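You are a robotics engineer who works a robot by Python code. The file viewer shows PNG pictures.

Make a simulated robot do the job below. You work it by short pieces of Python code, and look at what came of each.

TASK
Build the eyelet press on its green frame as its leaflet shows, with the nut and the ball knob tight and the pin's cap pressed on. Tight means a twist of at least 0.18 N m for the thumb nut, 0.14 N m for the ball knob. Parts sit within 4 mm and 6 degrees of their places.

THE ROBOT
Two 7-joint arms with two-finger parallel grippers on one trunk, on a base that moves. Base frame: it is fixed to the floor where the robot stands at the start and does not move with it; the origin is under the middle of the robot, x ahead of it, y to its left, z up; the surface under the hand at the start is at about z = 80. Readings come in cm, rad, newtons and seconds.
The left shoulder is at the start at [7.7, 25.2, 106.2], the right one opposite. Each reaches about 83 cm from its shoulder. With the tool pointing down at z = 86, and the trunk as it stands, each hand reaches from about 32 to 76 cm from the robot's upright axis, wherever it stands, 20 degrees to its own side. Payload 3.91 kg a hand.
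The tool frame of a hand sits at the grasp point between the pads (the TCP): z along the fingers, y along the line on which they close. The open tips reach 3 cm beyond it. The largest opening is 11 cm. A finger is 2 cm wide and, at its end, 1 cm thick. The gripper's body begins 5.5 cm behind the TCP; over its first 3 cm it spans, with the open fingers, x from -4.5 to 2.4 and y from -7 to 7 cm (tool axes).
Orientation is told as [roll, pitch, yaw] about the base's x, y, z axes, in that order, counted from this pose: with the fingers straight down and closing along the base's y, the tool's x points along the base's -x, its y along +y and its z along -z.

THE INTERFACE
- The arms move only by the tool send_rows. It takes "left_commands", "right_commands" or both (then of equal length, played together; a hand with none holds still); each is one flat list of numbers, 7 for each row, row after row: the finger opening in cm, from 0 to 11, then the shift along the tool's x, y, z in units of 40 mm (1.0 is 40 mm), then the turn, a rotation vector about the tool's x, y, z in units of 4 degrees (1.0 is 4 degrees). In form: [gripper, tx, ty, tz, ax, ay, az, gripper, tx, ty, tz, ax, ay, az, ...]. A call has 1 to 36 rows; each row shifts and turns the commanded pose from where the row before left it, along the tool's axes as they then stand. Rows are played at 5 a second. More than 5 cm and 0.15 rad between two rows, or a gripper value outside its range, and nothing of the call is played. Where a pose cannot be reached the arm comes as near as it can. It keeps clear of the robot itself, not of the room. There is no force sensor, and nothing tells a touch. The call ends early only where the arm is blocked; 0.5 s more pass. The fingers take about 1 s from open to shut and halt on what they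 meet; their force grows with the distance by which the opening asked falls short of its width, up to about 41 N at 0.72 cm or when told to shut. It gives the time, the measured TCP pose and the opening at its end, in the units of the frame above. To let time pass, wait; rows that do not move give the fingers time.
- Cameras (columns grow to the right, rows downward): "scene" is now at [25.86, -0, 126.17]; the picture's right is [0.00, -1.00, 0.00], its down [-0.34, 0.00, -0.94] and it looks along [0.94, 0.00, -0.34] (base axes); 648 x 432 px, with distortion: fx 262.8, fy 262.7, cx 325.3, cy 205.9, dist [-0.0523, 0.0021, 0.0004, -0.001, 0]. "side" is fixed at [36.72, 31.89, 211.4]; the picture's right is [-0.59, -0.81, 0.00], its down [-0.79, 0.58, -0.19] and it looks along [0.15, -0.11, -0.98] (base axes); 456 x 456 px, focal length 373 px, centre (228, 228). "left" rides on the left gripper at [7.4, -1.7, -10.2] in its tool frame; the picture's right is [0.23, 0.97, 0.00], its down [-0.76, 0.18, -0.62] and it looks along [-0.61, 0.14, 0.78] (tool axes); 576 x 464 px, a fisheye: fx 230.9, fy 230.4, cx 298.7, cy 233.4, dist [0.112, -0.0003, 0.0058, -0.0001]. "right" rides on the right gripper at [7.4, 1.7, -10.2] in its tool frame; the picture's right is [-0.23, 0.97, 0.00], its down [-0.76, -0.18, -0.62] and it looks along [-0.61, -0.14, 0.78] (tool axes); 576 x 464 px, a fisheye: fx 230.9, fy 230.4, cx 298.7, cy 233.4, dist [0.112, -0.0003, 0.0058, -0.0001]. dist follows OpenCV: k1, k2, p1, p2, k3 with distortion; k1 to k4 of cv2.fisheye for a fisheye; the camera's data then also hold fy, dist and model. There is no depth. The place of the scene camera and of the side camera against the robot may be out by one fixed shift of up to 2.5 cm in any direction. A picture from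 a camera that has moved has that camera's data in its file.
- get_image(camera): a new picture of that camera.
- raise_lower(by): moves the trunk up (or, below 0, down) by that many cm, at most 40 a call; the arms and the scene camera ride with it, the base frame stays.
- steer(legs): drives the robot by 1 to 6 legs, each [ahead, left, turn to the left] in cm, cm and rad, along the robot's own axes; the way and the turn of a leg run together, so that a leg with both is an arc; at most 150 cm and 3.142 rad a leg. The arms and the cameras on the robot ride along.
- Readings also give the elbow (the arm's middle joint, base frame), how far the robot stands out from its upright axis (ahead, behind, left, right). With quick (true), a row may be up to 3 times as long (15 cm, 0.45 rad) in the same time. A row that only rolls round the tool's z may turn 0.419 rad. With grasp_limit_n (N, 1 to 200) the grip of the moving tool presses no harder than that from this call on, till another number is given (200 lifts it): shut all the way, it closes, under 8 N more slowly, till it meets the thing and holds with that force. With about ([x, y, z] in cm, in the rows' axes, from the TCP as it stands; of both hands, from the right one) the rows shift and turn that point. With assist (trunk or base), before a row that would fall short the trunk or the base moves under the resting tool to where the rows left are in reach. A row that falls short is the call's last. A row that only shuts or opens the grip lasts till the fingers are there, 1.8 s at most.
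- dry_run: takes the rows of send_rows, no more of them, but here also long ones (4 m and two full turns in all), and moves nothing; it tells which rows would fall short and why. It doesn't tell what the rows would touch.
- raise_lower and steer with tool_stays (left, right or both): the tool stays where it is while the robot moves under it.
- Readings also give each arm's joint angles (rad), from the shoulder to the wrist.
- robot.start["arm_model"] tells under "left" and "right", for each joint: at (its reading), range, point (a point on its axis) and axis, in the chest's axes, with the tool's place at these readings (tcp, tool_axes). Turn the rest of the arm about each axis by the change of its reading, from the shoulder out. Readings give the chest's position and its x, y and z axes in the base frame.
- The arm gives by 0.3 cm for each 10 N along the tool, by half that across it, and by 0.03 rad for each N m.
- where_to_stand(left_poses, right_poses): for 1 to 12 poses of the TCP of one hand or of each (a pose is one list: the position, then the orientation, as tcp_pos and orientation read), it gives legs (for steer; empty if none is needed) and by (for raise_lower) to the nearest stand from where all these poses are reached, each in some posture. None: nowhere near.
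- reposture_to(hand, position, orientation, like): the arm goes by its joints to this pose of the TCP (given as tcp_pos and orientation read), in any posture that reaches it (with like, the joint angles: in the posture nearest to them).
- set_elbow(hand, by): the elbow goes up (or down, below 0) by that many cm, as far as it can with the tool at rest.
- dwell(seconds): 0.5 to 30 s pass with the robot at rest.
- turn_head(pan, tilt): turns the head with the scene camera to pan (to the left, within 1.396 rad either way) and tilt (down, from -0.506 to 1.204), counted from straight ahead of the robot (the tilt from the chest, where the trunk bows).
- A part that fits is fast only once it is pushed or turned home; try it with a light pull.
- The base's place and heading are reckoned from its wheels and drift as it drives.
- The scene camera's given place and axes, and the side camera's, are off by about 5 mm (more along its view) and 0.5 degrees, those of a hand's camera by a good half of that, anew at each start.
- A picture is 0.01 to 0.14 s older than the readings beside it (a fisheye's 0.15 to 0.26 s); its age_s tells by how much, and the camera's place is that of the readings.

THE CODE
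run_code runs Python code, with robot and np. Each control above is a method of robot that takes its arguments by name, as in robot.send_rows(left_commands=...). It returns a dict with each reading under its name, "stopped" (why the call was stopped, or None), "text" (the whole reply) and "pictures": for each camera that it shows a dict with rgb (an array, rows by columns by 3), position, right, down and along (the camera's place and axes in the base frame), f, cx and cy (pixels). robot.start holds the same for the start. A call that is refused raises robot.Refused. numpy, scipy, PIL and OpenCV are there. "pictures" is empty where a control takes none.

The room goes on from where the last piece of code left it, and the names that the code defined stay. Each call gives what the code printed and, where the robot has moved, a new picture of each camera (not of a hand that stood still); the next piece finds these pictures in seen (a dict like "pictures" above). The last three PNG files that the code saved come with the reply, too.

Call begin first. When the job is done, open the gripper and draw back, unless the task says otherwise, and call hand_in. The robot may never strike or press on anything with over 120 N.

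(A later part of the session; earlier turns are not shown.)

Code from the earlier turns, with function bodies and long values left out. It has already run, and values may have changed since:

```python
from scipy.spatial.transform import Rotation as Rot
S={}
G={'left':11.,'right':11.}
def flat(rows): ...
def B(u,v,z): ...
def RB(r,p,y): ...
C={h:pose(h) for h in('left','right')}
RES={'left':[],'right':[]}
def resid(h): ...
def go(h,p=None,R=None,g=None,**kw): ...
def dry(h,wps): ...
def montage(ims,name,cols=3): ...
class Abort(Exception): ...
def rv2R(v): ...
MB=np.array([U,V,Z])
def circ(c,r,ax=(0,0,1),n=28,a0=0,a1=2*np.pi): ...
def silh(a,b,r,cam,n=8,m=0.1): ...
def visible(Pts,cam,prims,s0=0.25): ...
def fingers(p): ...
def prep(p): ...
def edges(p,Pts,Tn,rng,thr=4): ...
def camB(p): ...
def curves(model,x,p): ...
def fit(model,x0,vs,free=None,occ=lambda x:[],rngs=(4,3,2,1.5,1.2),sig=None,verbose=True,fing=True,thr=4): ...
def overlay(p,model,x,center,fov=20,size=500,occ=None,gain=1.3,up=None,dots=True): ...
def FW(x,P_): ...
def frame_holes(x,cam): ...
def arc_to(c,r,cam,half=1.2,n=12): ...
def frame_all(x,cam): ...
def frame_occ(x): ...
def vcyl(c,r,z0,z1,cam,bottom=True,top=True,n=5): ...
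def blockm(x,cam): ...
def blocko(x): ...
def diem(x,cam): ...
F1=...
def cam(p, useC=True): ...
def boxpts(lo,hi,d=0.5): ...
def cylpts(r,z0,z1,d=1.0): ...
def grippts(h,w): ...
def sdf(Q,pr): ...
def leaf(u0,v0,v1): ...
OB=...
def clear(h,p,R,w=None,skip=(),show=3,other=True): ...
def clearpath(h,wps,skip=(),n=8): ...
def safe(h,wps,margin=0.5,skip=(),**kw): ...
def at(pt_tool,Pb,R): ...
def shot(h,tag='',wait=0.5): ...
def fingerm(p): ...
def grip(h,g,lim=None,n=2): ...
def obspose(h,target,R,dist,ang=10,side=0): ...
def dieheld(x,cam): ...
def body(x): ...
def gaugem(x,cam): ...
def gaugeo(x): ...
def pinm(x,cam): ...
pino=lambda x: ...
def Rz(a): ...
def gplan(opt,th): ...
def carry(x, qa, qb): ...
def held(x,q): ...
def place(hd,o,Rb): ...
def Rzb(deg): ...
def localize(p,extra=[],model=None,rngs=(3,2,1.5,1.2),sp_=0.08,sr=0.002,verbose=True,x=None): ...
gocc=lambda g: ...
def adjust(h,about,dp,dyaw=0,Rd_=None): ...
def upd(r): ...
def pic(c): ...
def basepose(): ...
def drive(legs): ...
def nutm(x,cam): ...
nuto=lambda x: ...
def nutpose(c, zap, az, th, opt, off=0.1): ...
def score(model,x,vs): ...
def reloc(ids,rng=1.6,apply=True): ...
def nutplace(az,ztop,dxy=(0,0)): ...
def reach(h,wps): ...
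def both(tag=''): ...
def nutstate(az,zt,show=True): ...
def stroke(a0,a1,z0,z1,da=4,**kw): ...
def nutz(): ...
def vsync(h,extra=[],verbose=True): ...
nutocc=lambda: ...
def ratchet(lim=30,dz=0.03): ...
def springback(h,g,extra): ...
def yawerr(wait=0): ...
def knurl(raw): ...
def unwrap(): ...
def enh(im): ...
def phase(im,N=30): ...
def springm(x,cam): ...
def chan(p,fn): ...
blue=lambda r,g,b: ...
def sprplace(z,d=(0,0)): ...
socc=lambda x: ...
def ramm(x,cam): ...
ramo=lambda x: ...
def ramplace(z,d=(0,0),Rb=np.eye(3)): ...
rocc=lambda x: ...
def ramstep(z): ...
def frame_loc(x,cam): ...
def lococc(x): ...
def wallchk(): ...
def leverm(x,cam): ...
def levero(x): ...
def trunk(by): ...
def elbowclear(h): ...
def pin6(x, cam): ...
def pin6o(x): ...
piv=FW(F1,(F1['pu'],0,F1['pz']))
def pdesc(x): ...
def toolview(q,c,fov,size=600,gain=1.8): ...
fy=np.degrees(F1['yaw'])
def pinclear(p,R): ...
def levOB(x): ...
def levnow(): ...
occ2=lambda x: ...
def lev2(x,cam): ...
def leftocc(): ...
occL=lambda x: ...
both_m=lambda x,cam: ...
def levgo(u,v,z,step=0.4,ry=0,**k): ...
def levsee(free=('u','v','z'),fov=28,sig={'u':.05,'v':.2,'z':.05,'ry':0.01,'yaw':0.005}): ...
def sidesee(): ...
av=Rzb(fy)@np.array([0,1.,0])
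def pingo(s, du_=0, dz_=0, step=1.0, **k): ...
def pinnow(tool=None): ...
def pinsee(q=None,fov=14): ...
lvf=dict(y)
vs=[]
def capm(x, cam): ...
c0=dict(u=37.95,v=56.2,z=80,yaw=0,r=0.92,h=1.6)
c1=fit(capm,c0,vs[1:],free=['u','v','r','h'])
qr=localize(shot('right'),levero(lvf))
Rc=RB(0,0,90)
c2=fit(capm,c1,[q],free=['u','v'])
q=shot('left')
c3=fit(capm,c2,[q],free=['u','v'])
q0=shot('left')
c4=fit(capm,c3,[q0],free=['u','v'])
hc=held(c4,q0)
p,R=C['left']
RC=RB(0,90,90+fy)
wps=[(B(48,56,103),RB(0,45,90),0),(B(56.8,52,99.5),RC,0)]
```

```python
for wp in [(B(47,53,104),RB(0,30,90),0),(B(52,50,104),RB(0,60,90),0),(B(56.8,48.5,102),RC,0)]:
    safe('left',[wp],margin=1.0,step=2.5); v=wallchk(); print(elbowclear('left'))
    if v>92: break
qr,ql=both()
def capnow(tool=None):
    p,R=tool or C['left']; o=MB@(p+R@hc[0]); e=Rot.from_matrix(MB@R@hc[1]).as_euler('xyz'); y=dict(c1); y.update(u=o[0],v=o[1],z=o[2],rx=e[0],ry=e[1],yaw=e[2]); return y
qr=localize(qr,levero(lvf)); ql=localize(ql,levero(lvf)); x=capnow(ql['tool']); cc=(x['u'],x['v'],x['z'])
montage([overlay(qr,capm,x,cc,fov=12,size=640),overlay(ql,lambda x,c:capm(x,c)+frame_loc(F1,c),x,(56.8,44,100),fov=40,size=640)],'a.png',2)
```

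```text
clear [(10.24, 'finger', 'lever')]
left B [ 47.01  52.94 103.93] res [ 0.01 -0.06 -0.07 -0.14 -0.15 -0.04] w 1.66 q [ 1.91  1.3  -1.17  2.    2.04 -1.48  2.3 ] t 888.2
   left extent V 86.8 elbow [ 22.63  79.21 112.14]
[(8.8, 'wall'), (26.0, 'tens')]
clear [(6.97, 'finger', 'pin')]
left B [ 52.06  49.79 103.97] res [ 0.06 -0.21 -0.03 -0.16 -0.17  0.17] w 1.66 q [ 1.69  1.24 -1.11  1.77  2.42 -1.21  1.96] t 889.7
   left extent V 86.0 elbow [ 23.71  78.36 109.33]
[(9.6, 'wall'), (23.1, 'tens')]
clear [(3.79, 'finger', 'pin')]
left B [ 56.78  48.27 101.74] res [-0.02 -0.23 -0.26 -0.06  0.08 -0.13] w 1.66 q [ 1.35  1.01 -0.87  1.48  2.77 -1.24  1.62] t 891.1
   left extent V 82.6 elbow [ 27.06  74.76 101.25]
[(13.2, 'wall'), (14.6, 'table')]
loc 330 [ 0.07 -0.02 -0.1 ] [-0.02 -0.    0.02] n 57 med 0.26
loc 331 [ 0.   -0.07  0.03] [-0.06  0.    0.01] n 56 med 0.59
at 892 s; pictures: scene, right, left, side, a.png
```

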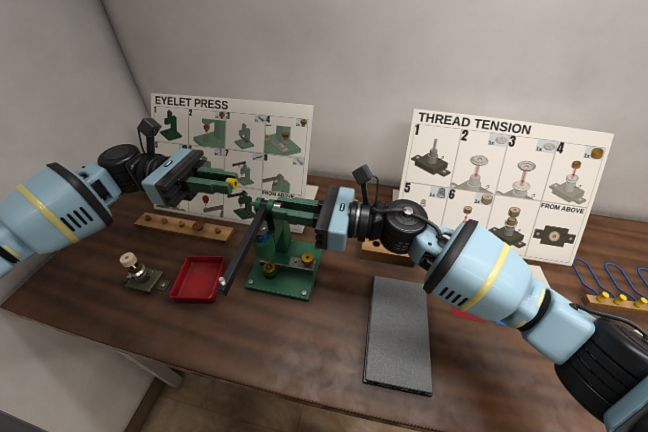

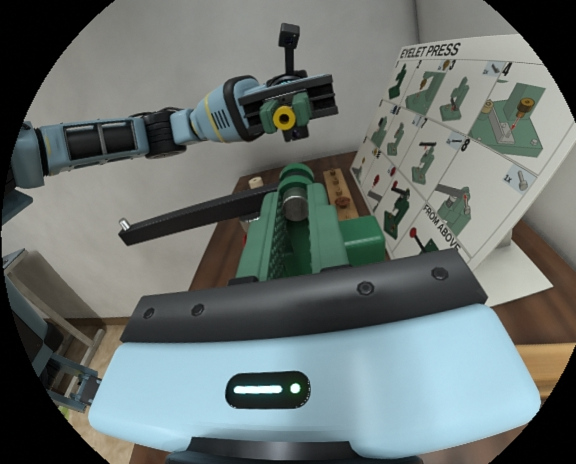

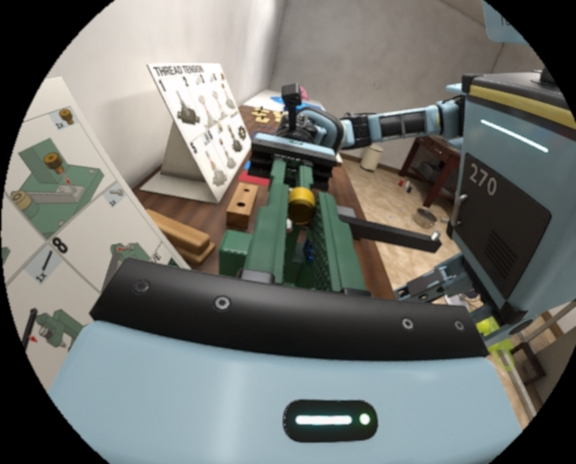

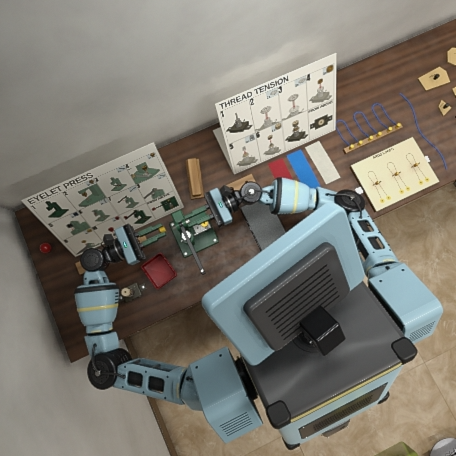

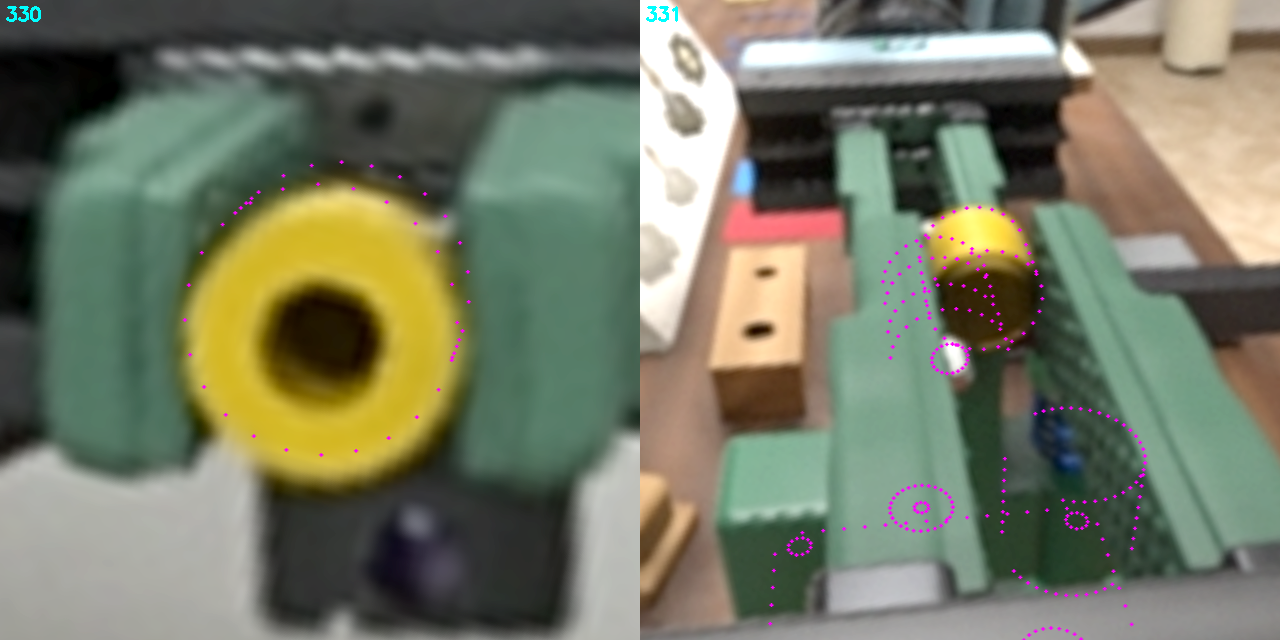

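```python
def rightocc():
    p,R=C['right']; return fingers(dict(tool=(p,R),w=S['right_grip_width']))
def capocc(x):
    w,_=body(x); return [('cyl',w(0,0,0),w(0,0,x['h']),x['r'])]
safe('left',[(B(56.8,50,101),RC,0),(B(56.8,50,94.5),RC,0)],margin=1.0,step=2); wallchk(); print(elbowclear('left'))
q=shot('left'); ex=levero(lvf)+rightocc()+capocc(capnow())+[OB['pin']]
q=localize(q,ex,rngs=(4,3,2,1.5,1.2))
def pend(x,cam):
    c=piv+np.array([x['du'],0,x['dz']]); return [circ(c+av*x['s'],0.3,av,14),silh(c+av*1.7,c+av*(x['s']-.1),x['r'],cam,4,.2)]
pe=fit(pend,dict(du=0,dz=0,s=2.85,r=0.37),[q],free=['s','du'])
montage([overlay(q,lambda x,c:pend(x,c)+frame_loc(F1,c),pe,(56.8,42,97),fov=f,size=640,occ=lambda x:lococc(F1)+levero(lvf)+capocc(capnow())) for f in(14,40)],'a.png',2)
```

```text
clear [(3.81, 'finger', 'pin'), (3.83, 'finger', 'pin')]
left B [56.88 49.78 94.5 ] res [ 0.08 -0.22 -0.   -0.05  0.09 -0.13] w 1.66 q [ 1.09  0.84 -0.55  1.33  2.53 -1.41  1.61] t 893.0
   left extent V 79.7 elbow [26.22 71.48 95.02]
[(9.0, 'table'), (11.8, 'tens')]
loc 332 [ 0.02  0.01 -0.16] [-0.02 -0.05  0.02] n 122 med 0.35
s=2.736(0.077) du=-0.032(0.015) | n 19 med 0.17
at 893 s; pictures: scene, left, side, a.png
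```

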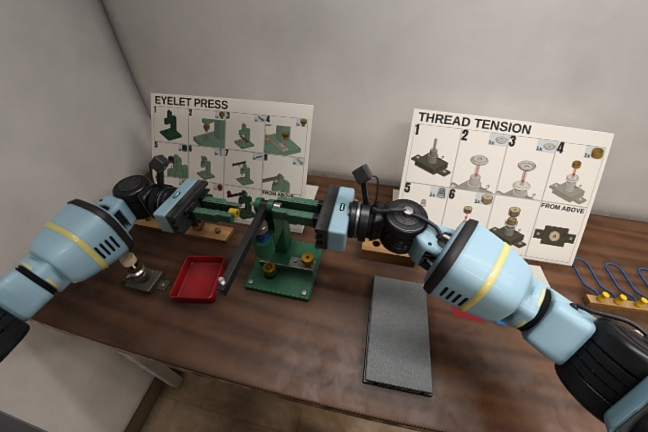

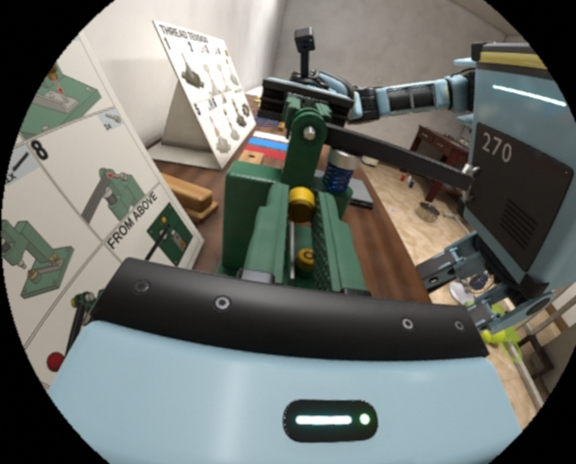

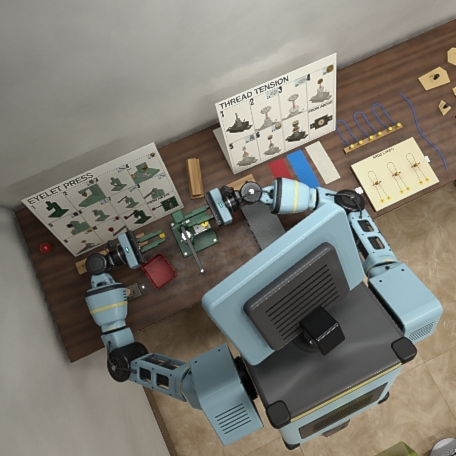

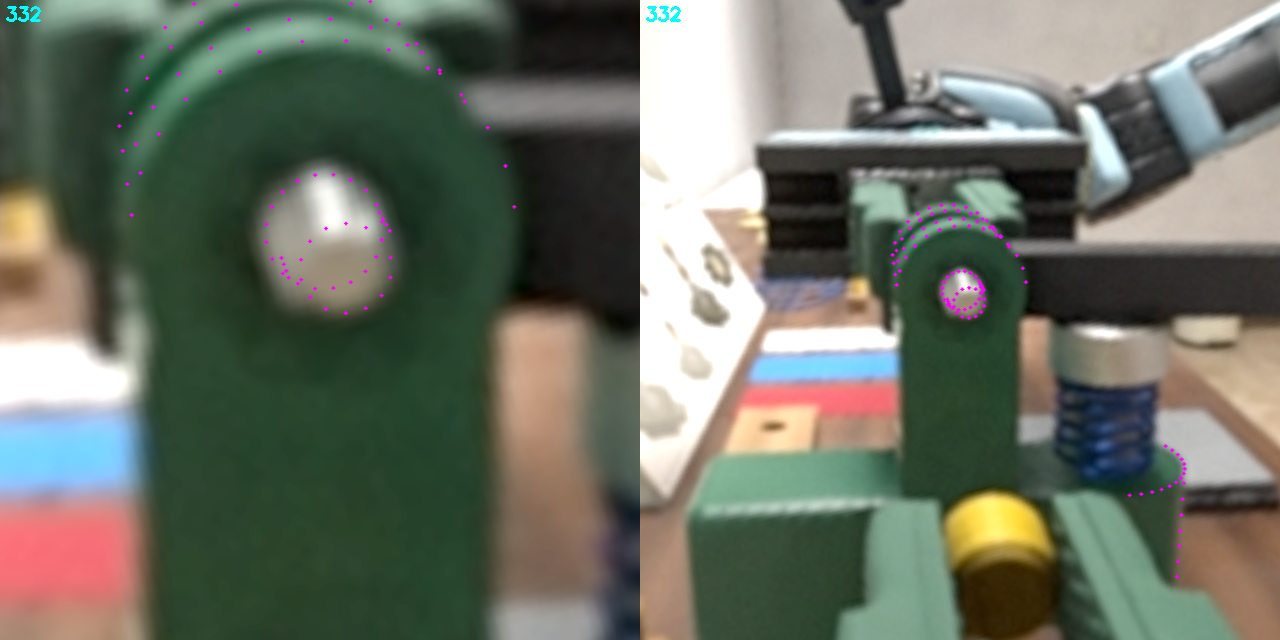

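```python
C['left']=(q['tool'][0],rv2R(Rot.from_matrix(q['tool'][1]@C['left'][1].T).as_rotvec()*0.5)@C['left'][1]); RES['left']=[]
def capgo(s,du_=0,dz_=0,step=1.0,**k):
    # s: place of the cap's mouth along the pivot's axis
    return go('left',at(hc[0],piv+av*s+np.array([du_,0,dz_]),RC),RC,step=step,**k)
def capsee(fov=20):
    q=shot('left'); ex=levero(lvf)+rightocc()+capocc(capnow())+[OB['pin']]
    q=localize(q,ex,rngs=(3,2,1.5,1.2)); x=capnow(q['tool']); 
    qy=chan(q,lambda r,g,b:(r+g)*0.75-1.5*b); y=fit(capm,x,[q],free=['u','z'],rngs=(2,1.5,1.2),verbose=False)
    w,Rm=body(x); print('mouth rel',Rzb(fy).T@(w(0,0,0)-piv),'axis',Rzb(fy).T@Rm[:,2],'fit-in-hand',round(y['u']-x['u'],3),round(y['z']-x['z'],3))
    m=lambda x,c:capm(x,c)+pend(pe,c)+frame_loc(F1,c)
    return q,x,[overlay(q,m,x,tuple(piv+av*3),fov=fov,size=640,occ=lambda x:lococc(F1)),overlay(q,None,x,tuple(piv+av*3),fov=fov,size=640)]
capgo(5.5,step=1.5)
q,x,ims=capsee()
capgo(3.65,step=0.6)
q,x,im2=capsee()
montage(ims+im2,'a.png',2)
```

```text
left B [56.72 49.04 97.74] res [-0.14 -0.09  0.13  0.05  0.09 -0.2 ] w 1.66 q [ 1.12  0.86 -0.54  1.41  2.53 -1.37  1.69] t 894.4
loc 333 [-0.02  0.04  0.02] [ 0.05 -0.1  -0.01] n 106 med 0.38
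mouth rel [-0.09  5.5   0.05] axis [ 0.  1. -0.] fit-in-hand 0.081 0.01
left B [56.8  47.3  97.65] res [-0.04  0.02  0.04  0.    0.05 -0.03] w 1.66 q [ 1.11  0.84 -0.55  1.44  2.52 -1.33  1.7 ] t 895.9
loc 334 [-0.02  0.04 -0.02] [ 0.04 -0.02 -0.02] n 58 med 0.51
mouth rel [-0.07  3.71  0.01] axis [ 0.  1. -0.] fit-in-hand 0.006 -0.021
at 896 s; pictures: scene, right, left, side, a.png
```

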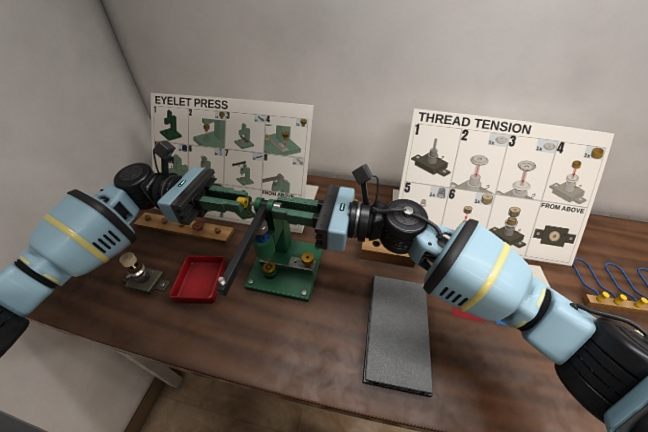

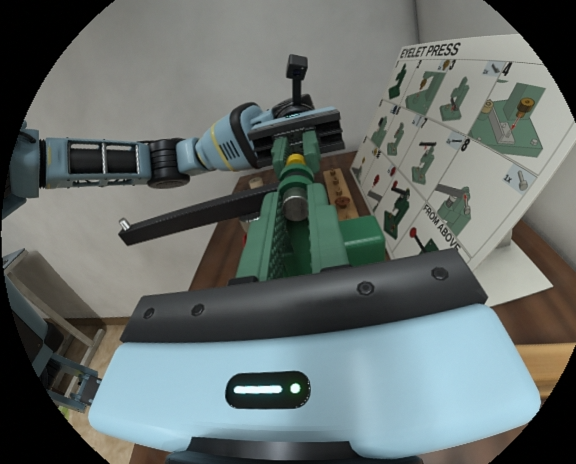

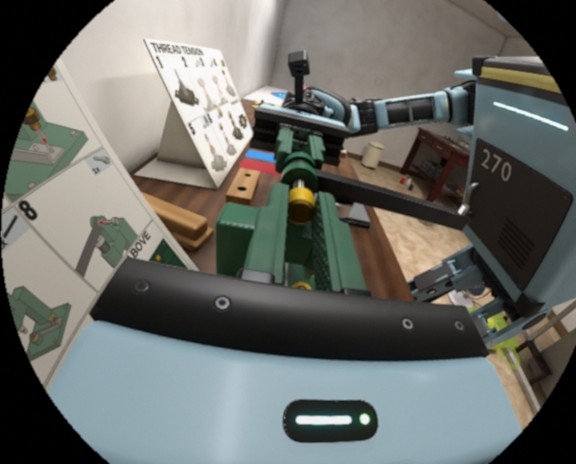

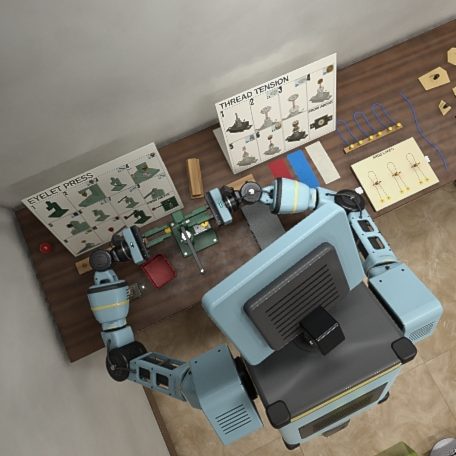

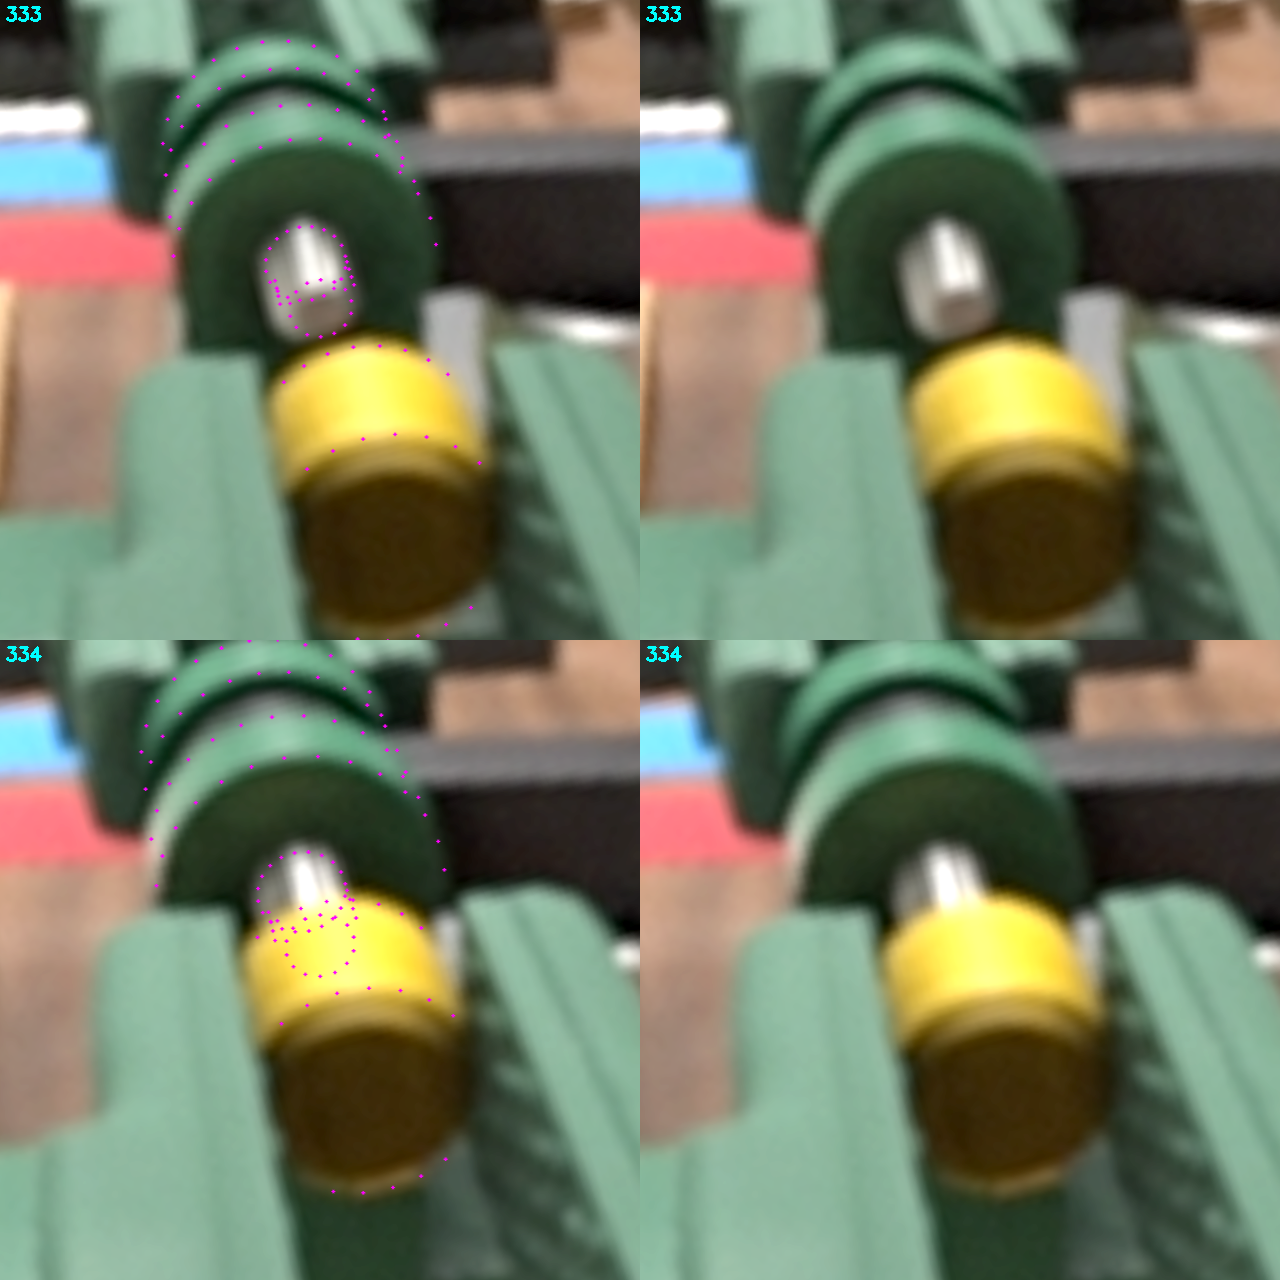

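```python
grip('right',0,200)
cu,cz=0.07,0.0
def state(tag=''):
    q,x,ims=capsee(); w,_=body(x); sc=(Rzb(fy).T@(w(0,0,0)-piv))[1]
    qr=localize(shot('right',wait=0),levero(lvf)+pin6o(pinnow()),verbose=False); w,_=body(pinnow(qr['tool'])); sp=(Rzb(fy).T@(w(0,0,5.7)-piv))[1]
    print(tag,'cap s',round(sc,2),'pin tip',round(sp,2),'resL',resid('left'),'resR',resid('right'))
    return sc,sp,[ims[0],overlay(qr,lambda x,c:pin6(x,c)[:1]+capm(capnow(q['tool']),c),pinnow(qr['tool']),tuple(piv+[0,0,0.3]),fov=20,size=640)]
capgo(3.1,cu,cz,step=0.3); sc,sp,ims=state()
capgo(2.7,cu,cz,step=0.15); sc,sp,im2=state()
capgo(2.45,cu,cz,step=0.15); sc,sp,im3=state()
montage([ims[0],im2[0],im3[0],ims[1],im2[1],im3[1]],'a.png',3)
```

```text
right grip 1.61 res [ 0.21 -0.14  0.02  0.06  0.09 -0.23]
left B [56.72 46.65 97.67] res [-0.19 -0.08  0.06 -0.02  0.1  -0.07] w 1.66 q [ 1.11  0.84 -0.55  1.45  2.51 -1.31  1.71] t 897.6
loc 335 [-0.05  0.06 -0.04] [ 0.05 -0.02 -0.03] n 53 med 0.48
mouth rel [-0.06  3.16  0.06] axis [ 0.  1. -0.] fit-in-hand 0.007 -0.021
 cap s 3.16 pin tip 2.86 resL [-0.2  -0.05  0.06 -0.01  0.04 -0.03] resR [ 0.21 -0.14  0.02  0.12  0.18 -0.23]
left B [56.82 46.21 97.67] res [-0.09 -0.12  0.06 -0.01  0.04 -0.13] w 1.66 q [ 1.12  0.83 -0.55  1.46  2.5  -1.3   1.71] t 898.9
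loc 337 [-0.01  0.03 -0.05] [ 0.03 -0.01 -0.01] n 53 med 0.67
mouth rel [ 0.03  2.69 -0.02] axis [ 0.  1. -0.] fit-in-hand 0.007 -0.021
 cap s 2.69 pin tip 2.75 resL [-0.09 -0.12  0.07 -0.02  0.1  -0.19] resR [ 0.21 -0.14  0.02  0.06  0.09 -0.18]
left B [56.88 46.05 97.58] res [-0.02 -0.03 -0.03 -0.14  0.09 -0.13] w 1.66 q [ 1.12  0.83 -0.55  1.46  2.5  -1.3   1.71] t 900.3
loc 339 [-0.02  0.03  0.01] [ 0.02 -0.01 -0.01] n 43 med 0.50
mouth rel [0.01 2.43 0.02] axis [ 0.  1. -0.] fit-in-hand 0.011 -0.02
 cap s 2.43 pin tip 2.72 resL [-0.03 -0.06 -0.02 -0.03  0.1  -0.07] resR [ 0.21 -0.14  0.02  0.12  0.18 -0.18]
at 901 s; pictures: scene, right, left, side, a.png
```

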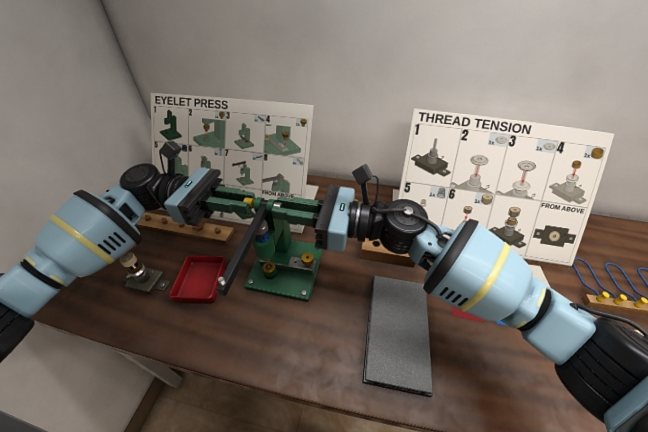

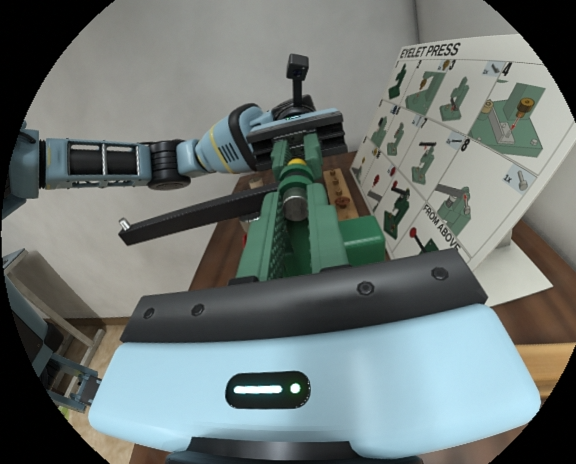

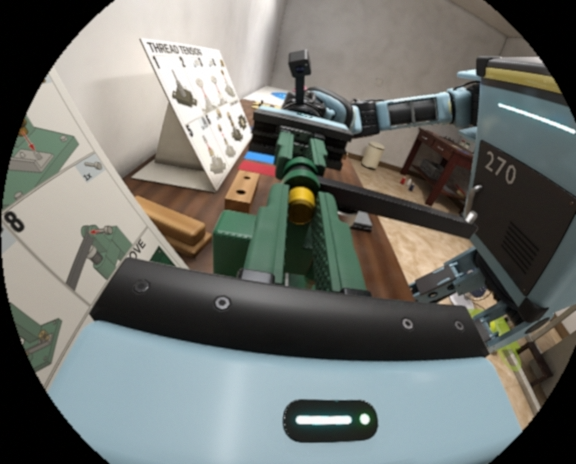

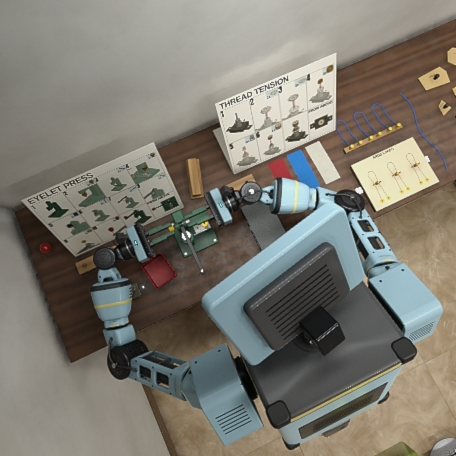

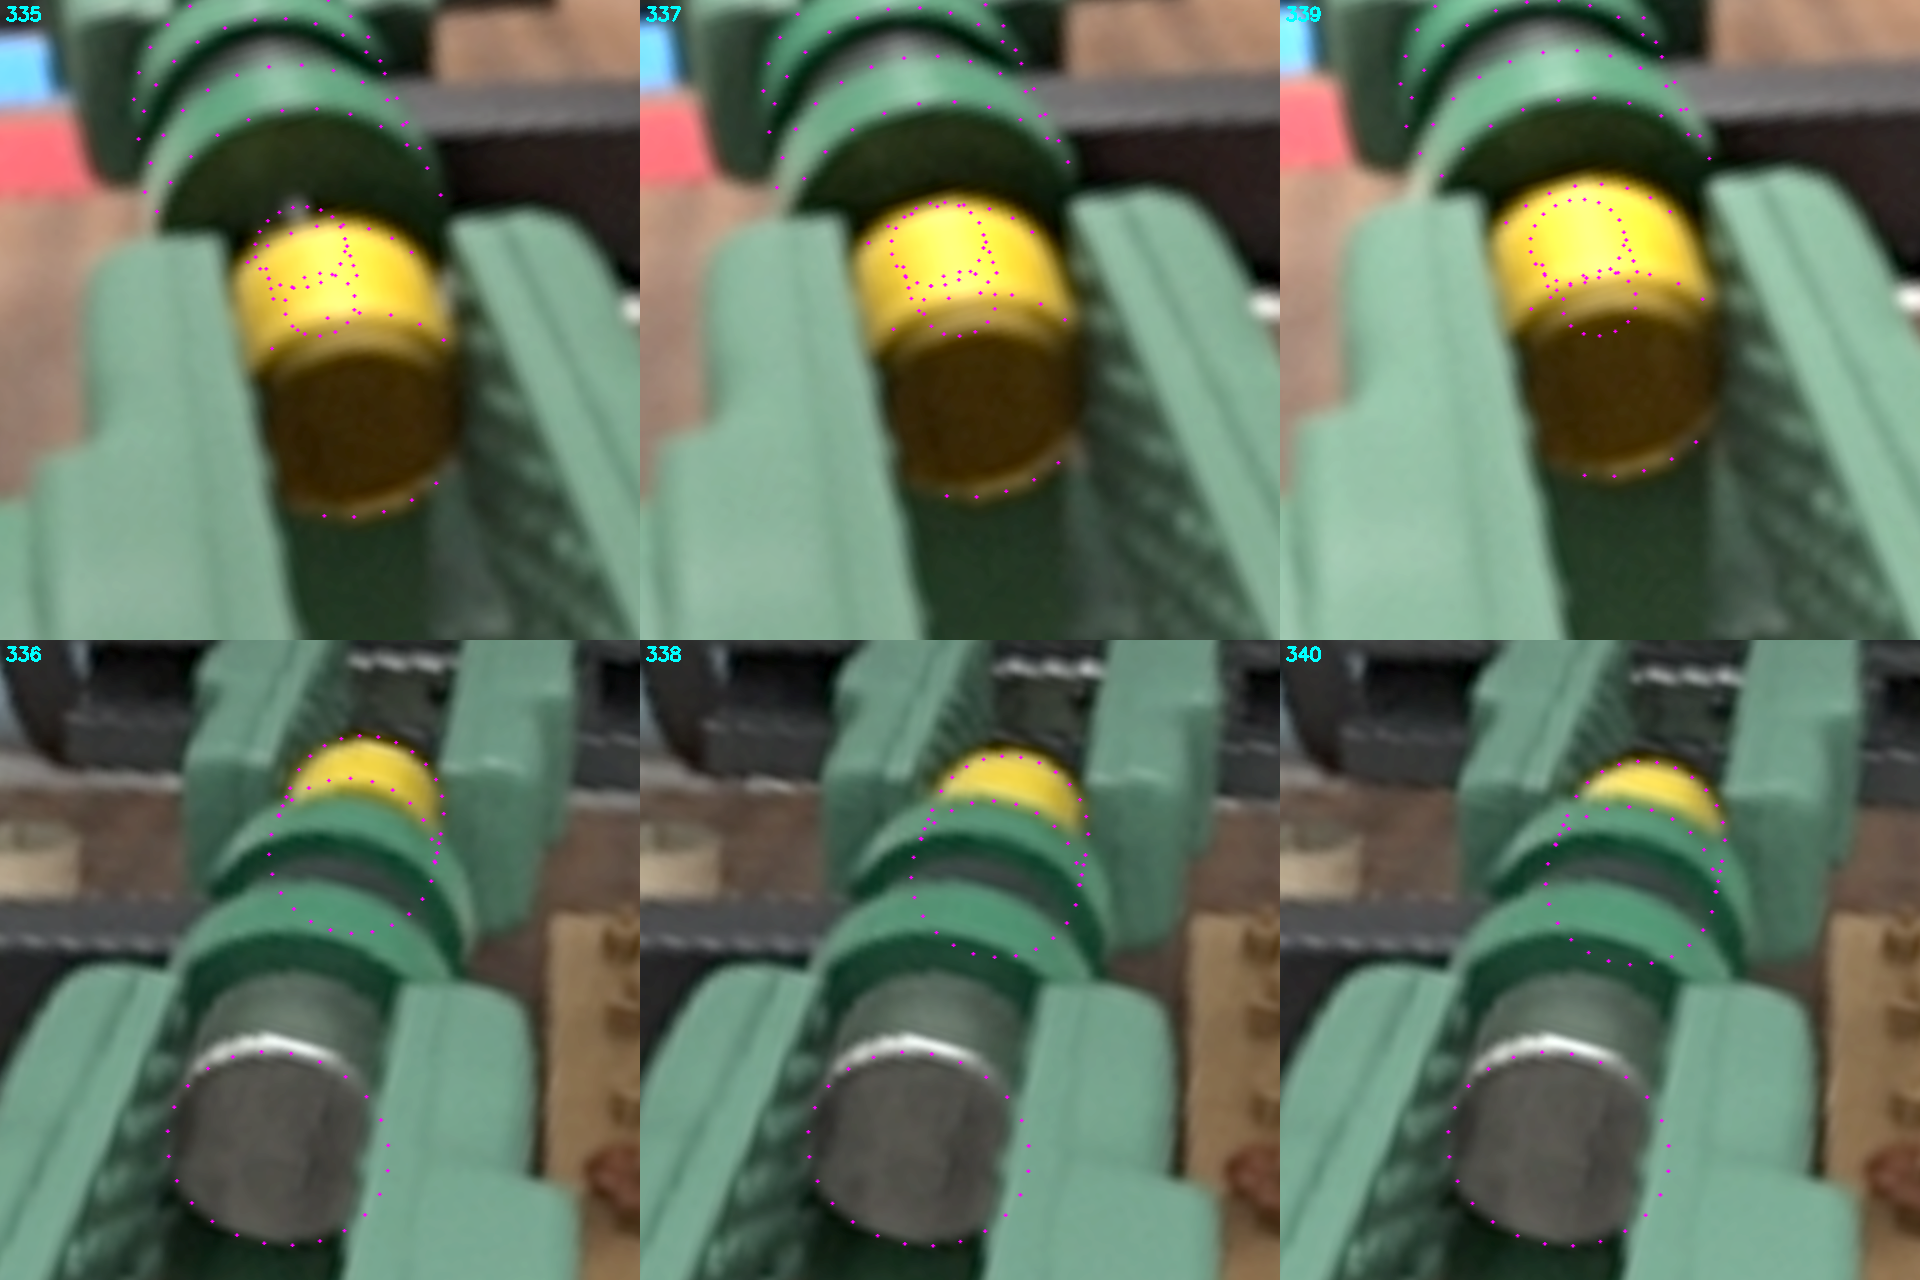

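```python
ims=[]
for s in (2.2,1.95,1.7):
    capgo(s,cu,cz,step=0.13); sc,sp,im=state(str(s)); ims.append(im)
    if resid('left')[1]>0.15: break
montage([i[0] for i in ims]+[i[1] for i in ims],'a.png',len(ims))
```

```text
left B [56.83 45.76 97.6 ] res [-0.07 -0.08 -0.01 -0.01  0.16 -0.08] w 1.66 q [ 1.11  0.83 -0.55  1.47  2.5  -1.29  1.71] t 901.4
loc 341 [-0.03 -0.03 -0.02] [ 0.01 -0.   -0.  ] n 41 med 0.49
mouth rel [-0.03  2.13  0.01] axis [ 0.  1. -0.] fit-in-hand 0.011 -0.017
2.2 cap s 2.13 pin tip 2.88 resL [-0.07 -0.06 -0.02 -0.01  0.1   0.09] resR [ 0.21 -0.14  0.02  0.09  0.13 -0.18]
left B [56.83 45.45 97.74] res [-0.07 -0.13  0.13  0.    0.1  -0.14] w 1.66 q [ 1.12  0.82 -0.56  1.47  2.5  -1.29  1.72] t 902.6
loc 343 [-0.01 -0.   -0.05] [ 0.01 -0.   -0.  ] n 42 med 0.40
mouth rel [0.   1.9  0.01] axis [ 0.  1. -0.] fit-in-hand 0.008 -0.018
1.95 cap s 1.9 pin tip 2.81 resL [-0.07 -0.14  0.14 -0.02  0.16 -0.14] resR [ 0.21 -0.14  0.02  0.15  0.23 -0.12]
left B [56.93 45.27 97.7 ] res [ 0.03 -0.06  0.09 -0.01  0.16 -0.08] w 1.66 q [ 1.12  0.82 -0.56  1.48  2.49 -1.28  1.72] t 903.8
loc 345 [-0.01  0.   -0.02] [ 0.01 -0.   -0.01] n 37 med 0.46
mouth rel [0.03 1.69 0.04] axis [ 0.  1. -0.] fit-in-hand 0.013 -0.015
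1.7 cap s 1.69 pin tip 2.84 resL [ 0.03 -0.06  0.1  -0.02  0.1  -0.08] resR [ 0.21 -0.14  0.02  0.12  0.18 -0.23]
at 904 s; pictures: scene, left, side, a.png
```

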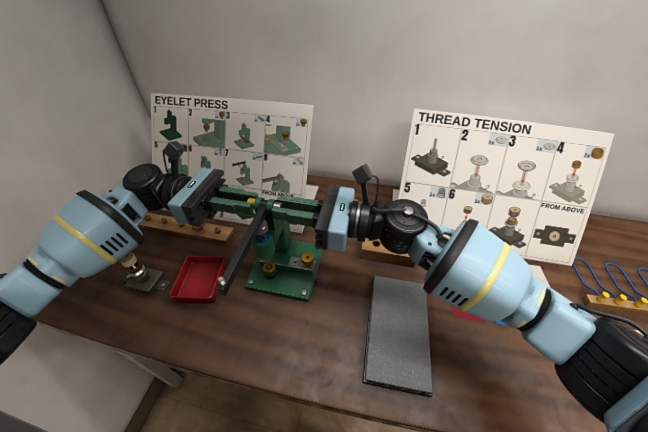

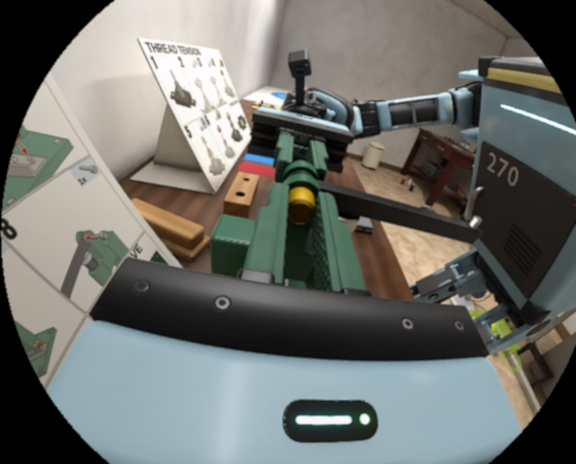

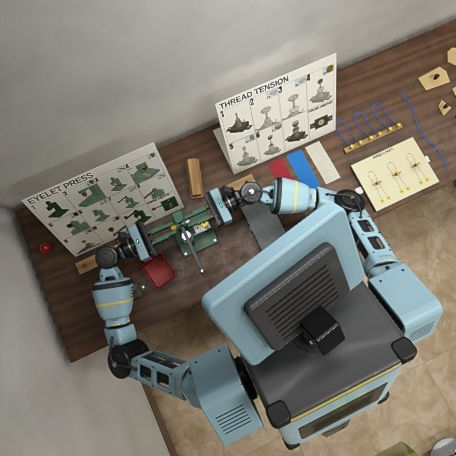

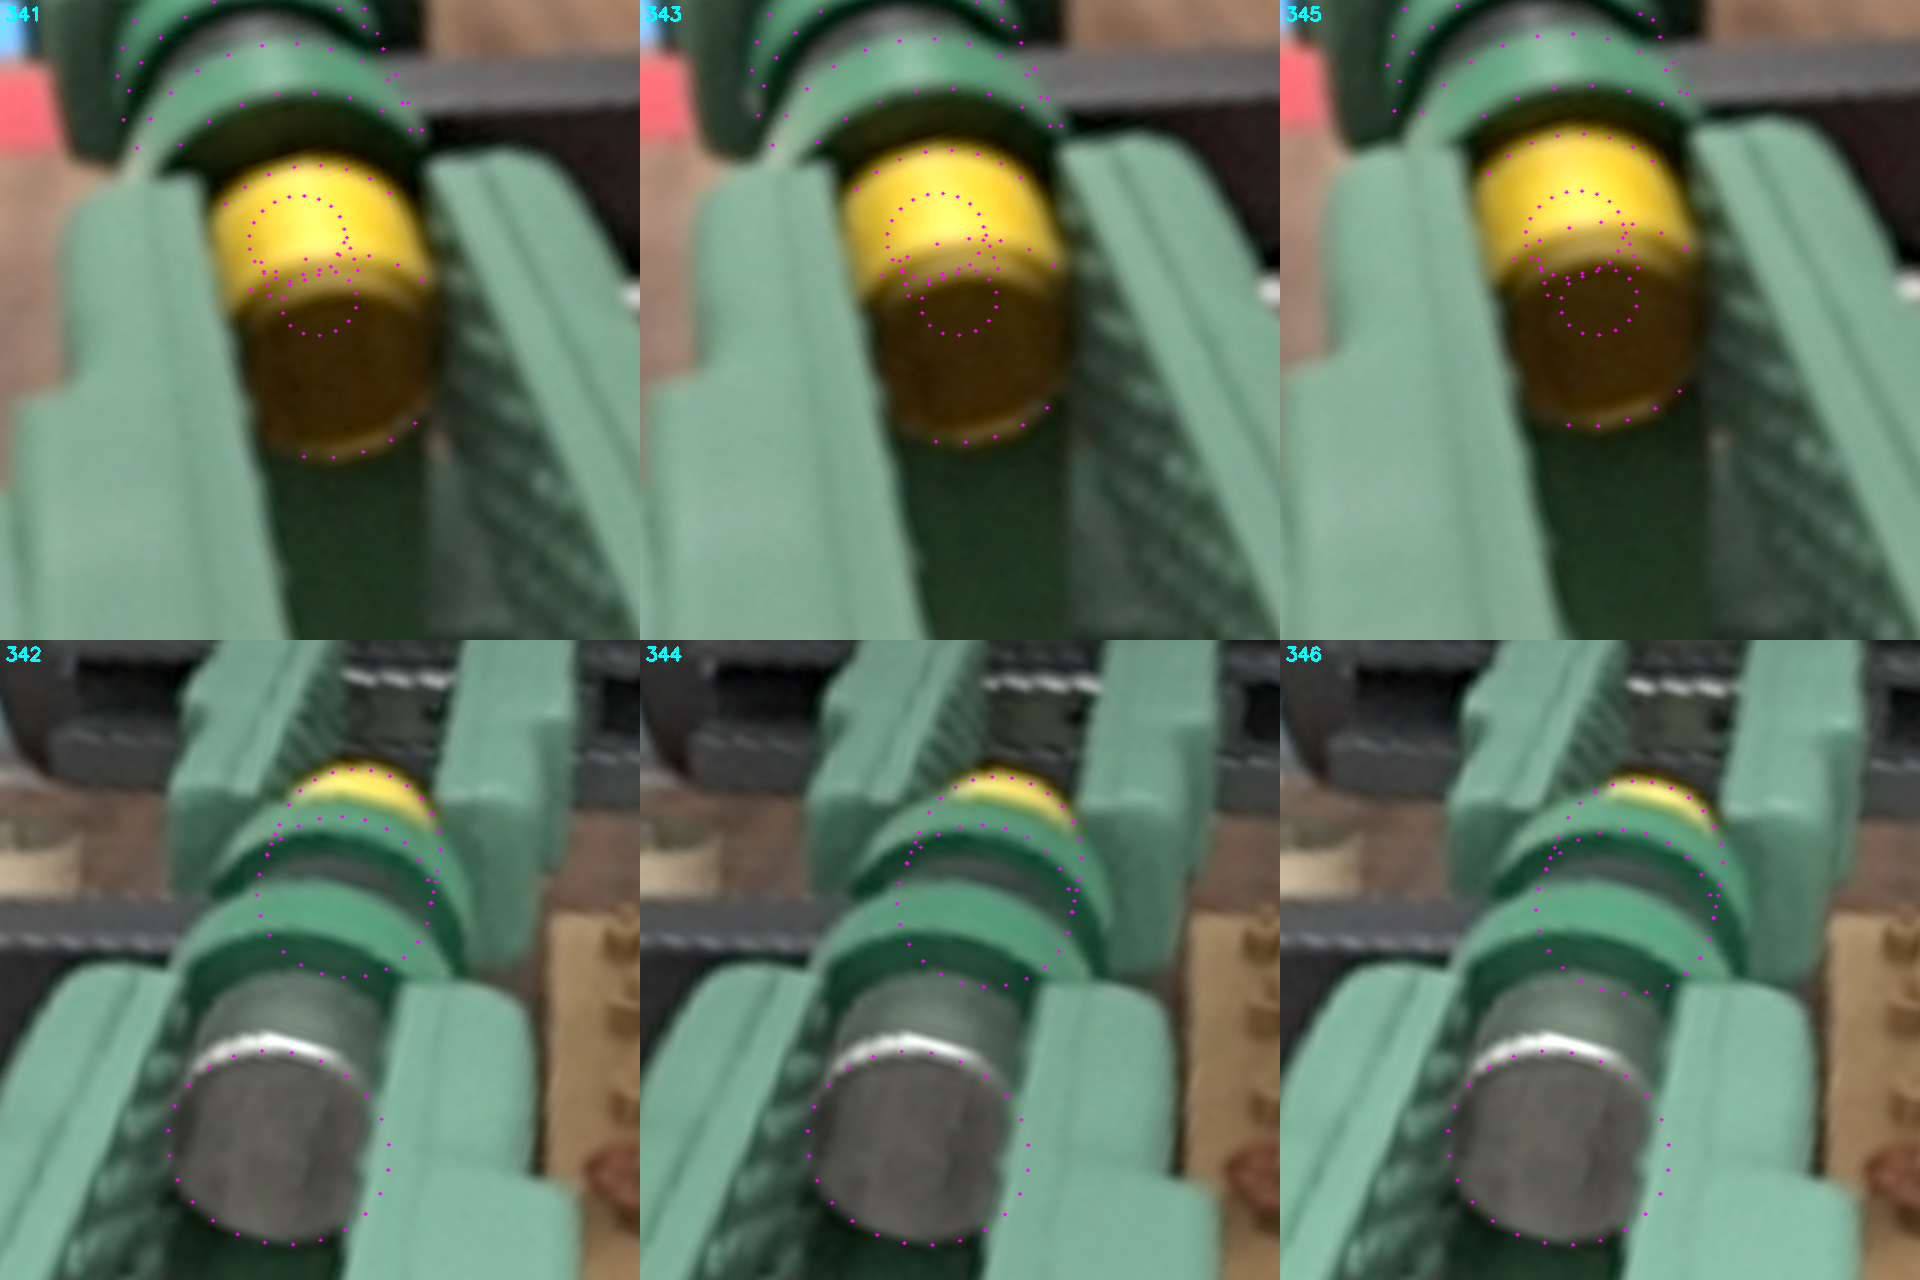

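```python
def push2(dl,dr,n=3):
    rl=[[G['left'],0,0,dl/4/n,0,0,0]]*n; rr=[[G['right'],0,0,dr/4/n,0,0,0]]*n
    r=upd(robot.send_rows(left_commands=flat(rl),right_commands=flat(rr)))
    for h,d in(('left',dl),('right',dr)):
        p,R=C[h]; C[h]=(p+R[:,2]*d,R)
    print('stopped',r.get('stopped'),'resL',resid('left'),'resR',resid('right'),S['left_grip_width'],S['right_grip_width'])
    if r.get('stopped') or 'short' in r['text']: print(r['text']); raise Abort('stop')
    return r
def state2():
    ql=shot('left'); qr=shot('right',wait=0)
    return [toolview(ql,(0,0,3.5),22,500,1.3),toolview(qr,(0,0,3.5),22,500,1.3)]
ims=[state2()]
for dl,dr in((0.3,0.25),(0.3,0.3),(0.3,0.3)):
    push2(dl,dr); ims.append(state2())
montage([i[0] for i in ims]+[i[1] for i in ims],'a.png',len(ims))
```

```text
stopped None resL [0.01 0.17 0.07 0.11 0.11 0.03] resR [ 0.22 -0.39  0.02  0.11  0.19 -0.06] 1.66 1.61
stopped None resL [0.03 0.48 0.08 0.21 0.07 0.09] resR [ 0.23 -0.69  0.02  0.05  0.09 -0.29] 1.66 1.61
stopped None resL [0.05 0.78 0.06 0.19 0.11 0.14] resR [ 0.18 -0.87 -0.12  0.03  0.1  -0.29] 1.66 1.62
at 909 s; pictures: scene, left, side, a.png
```

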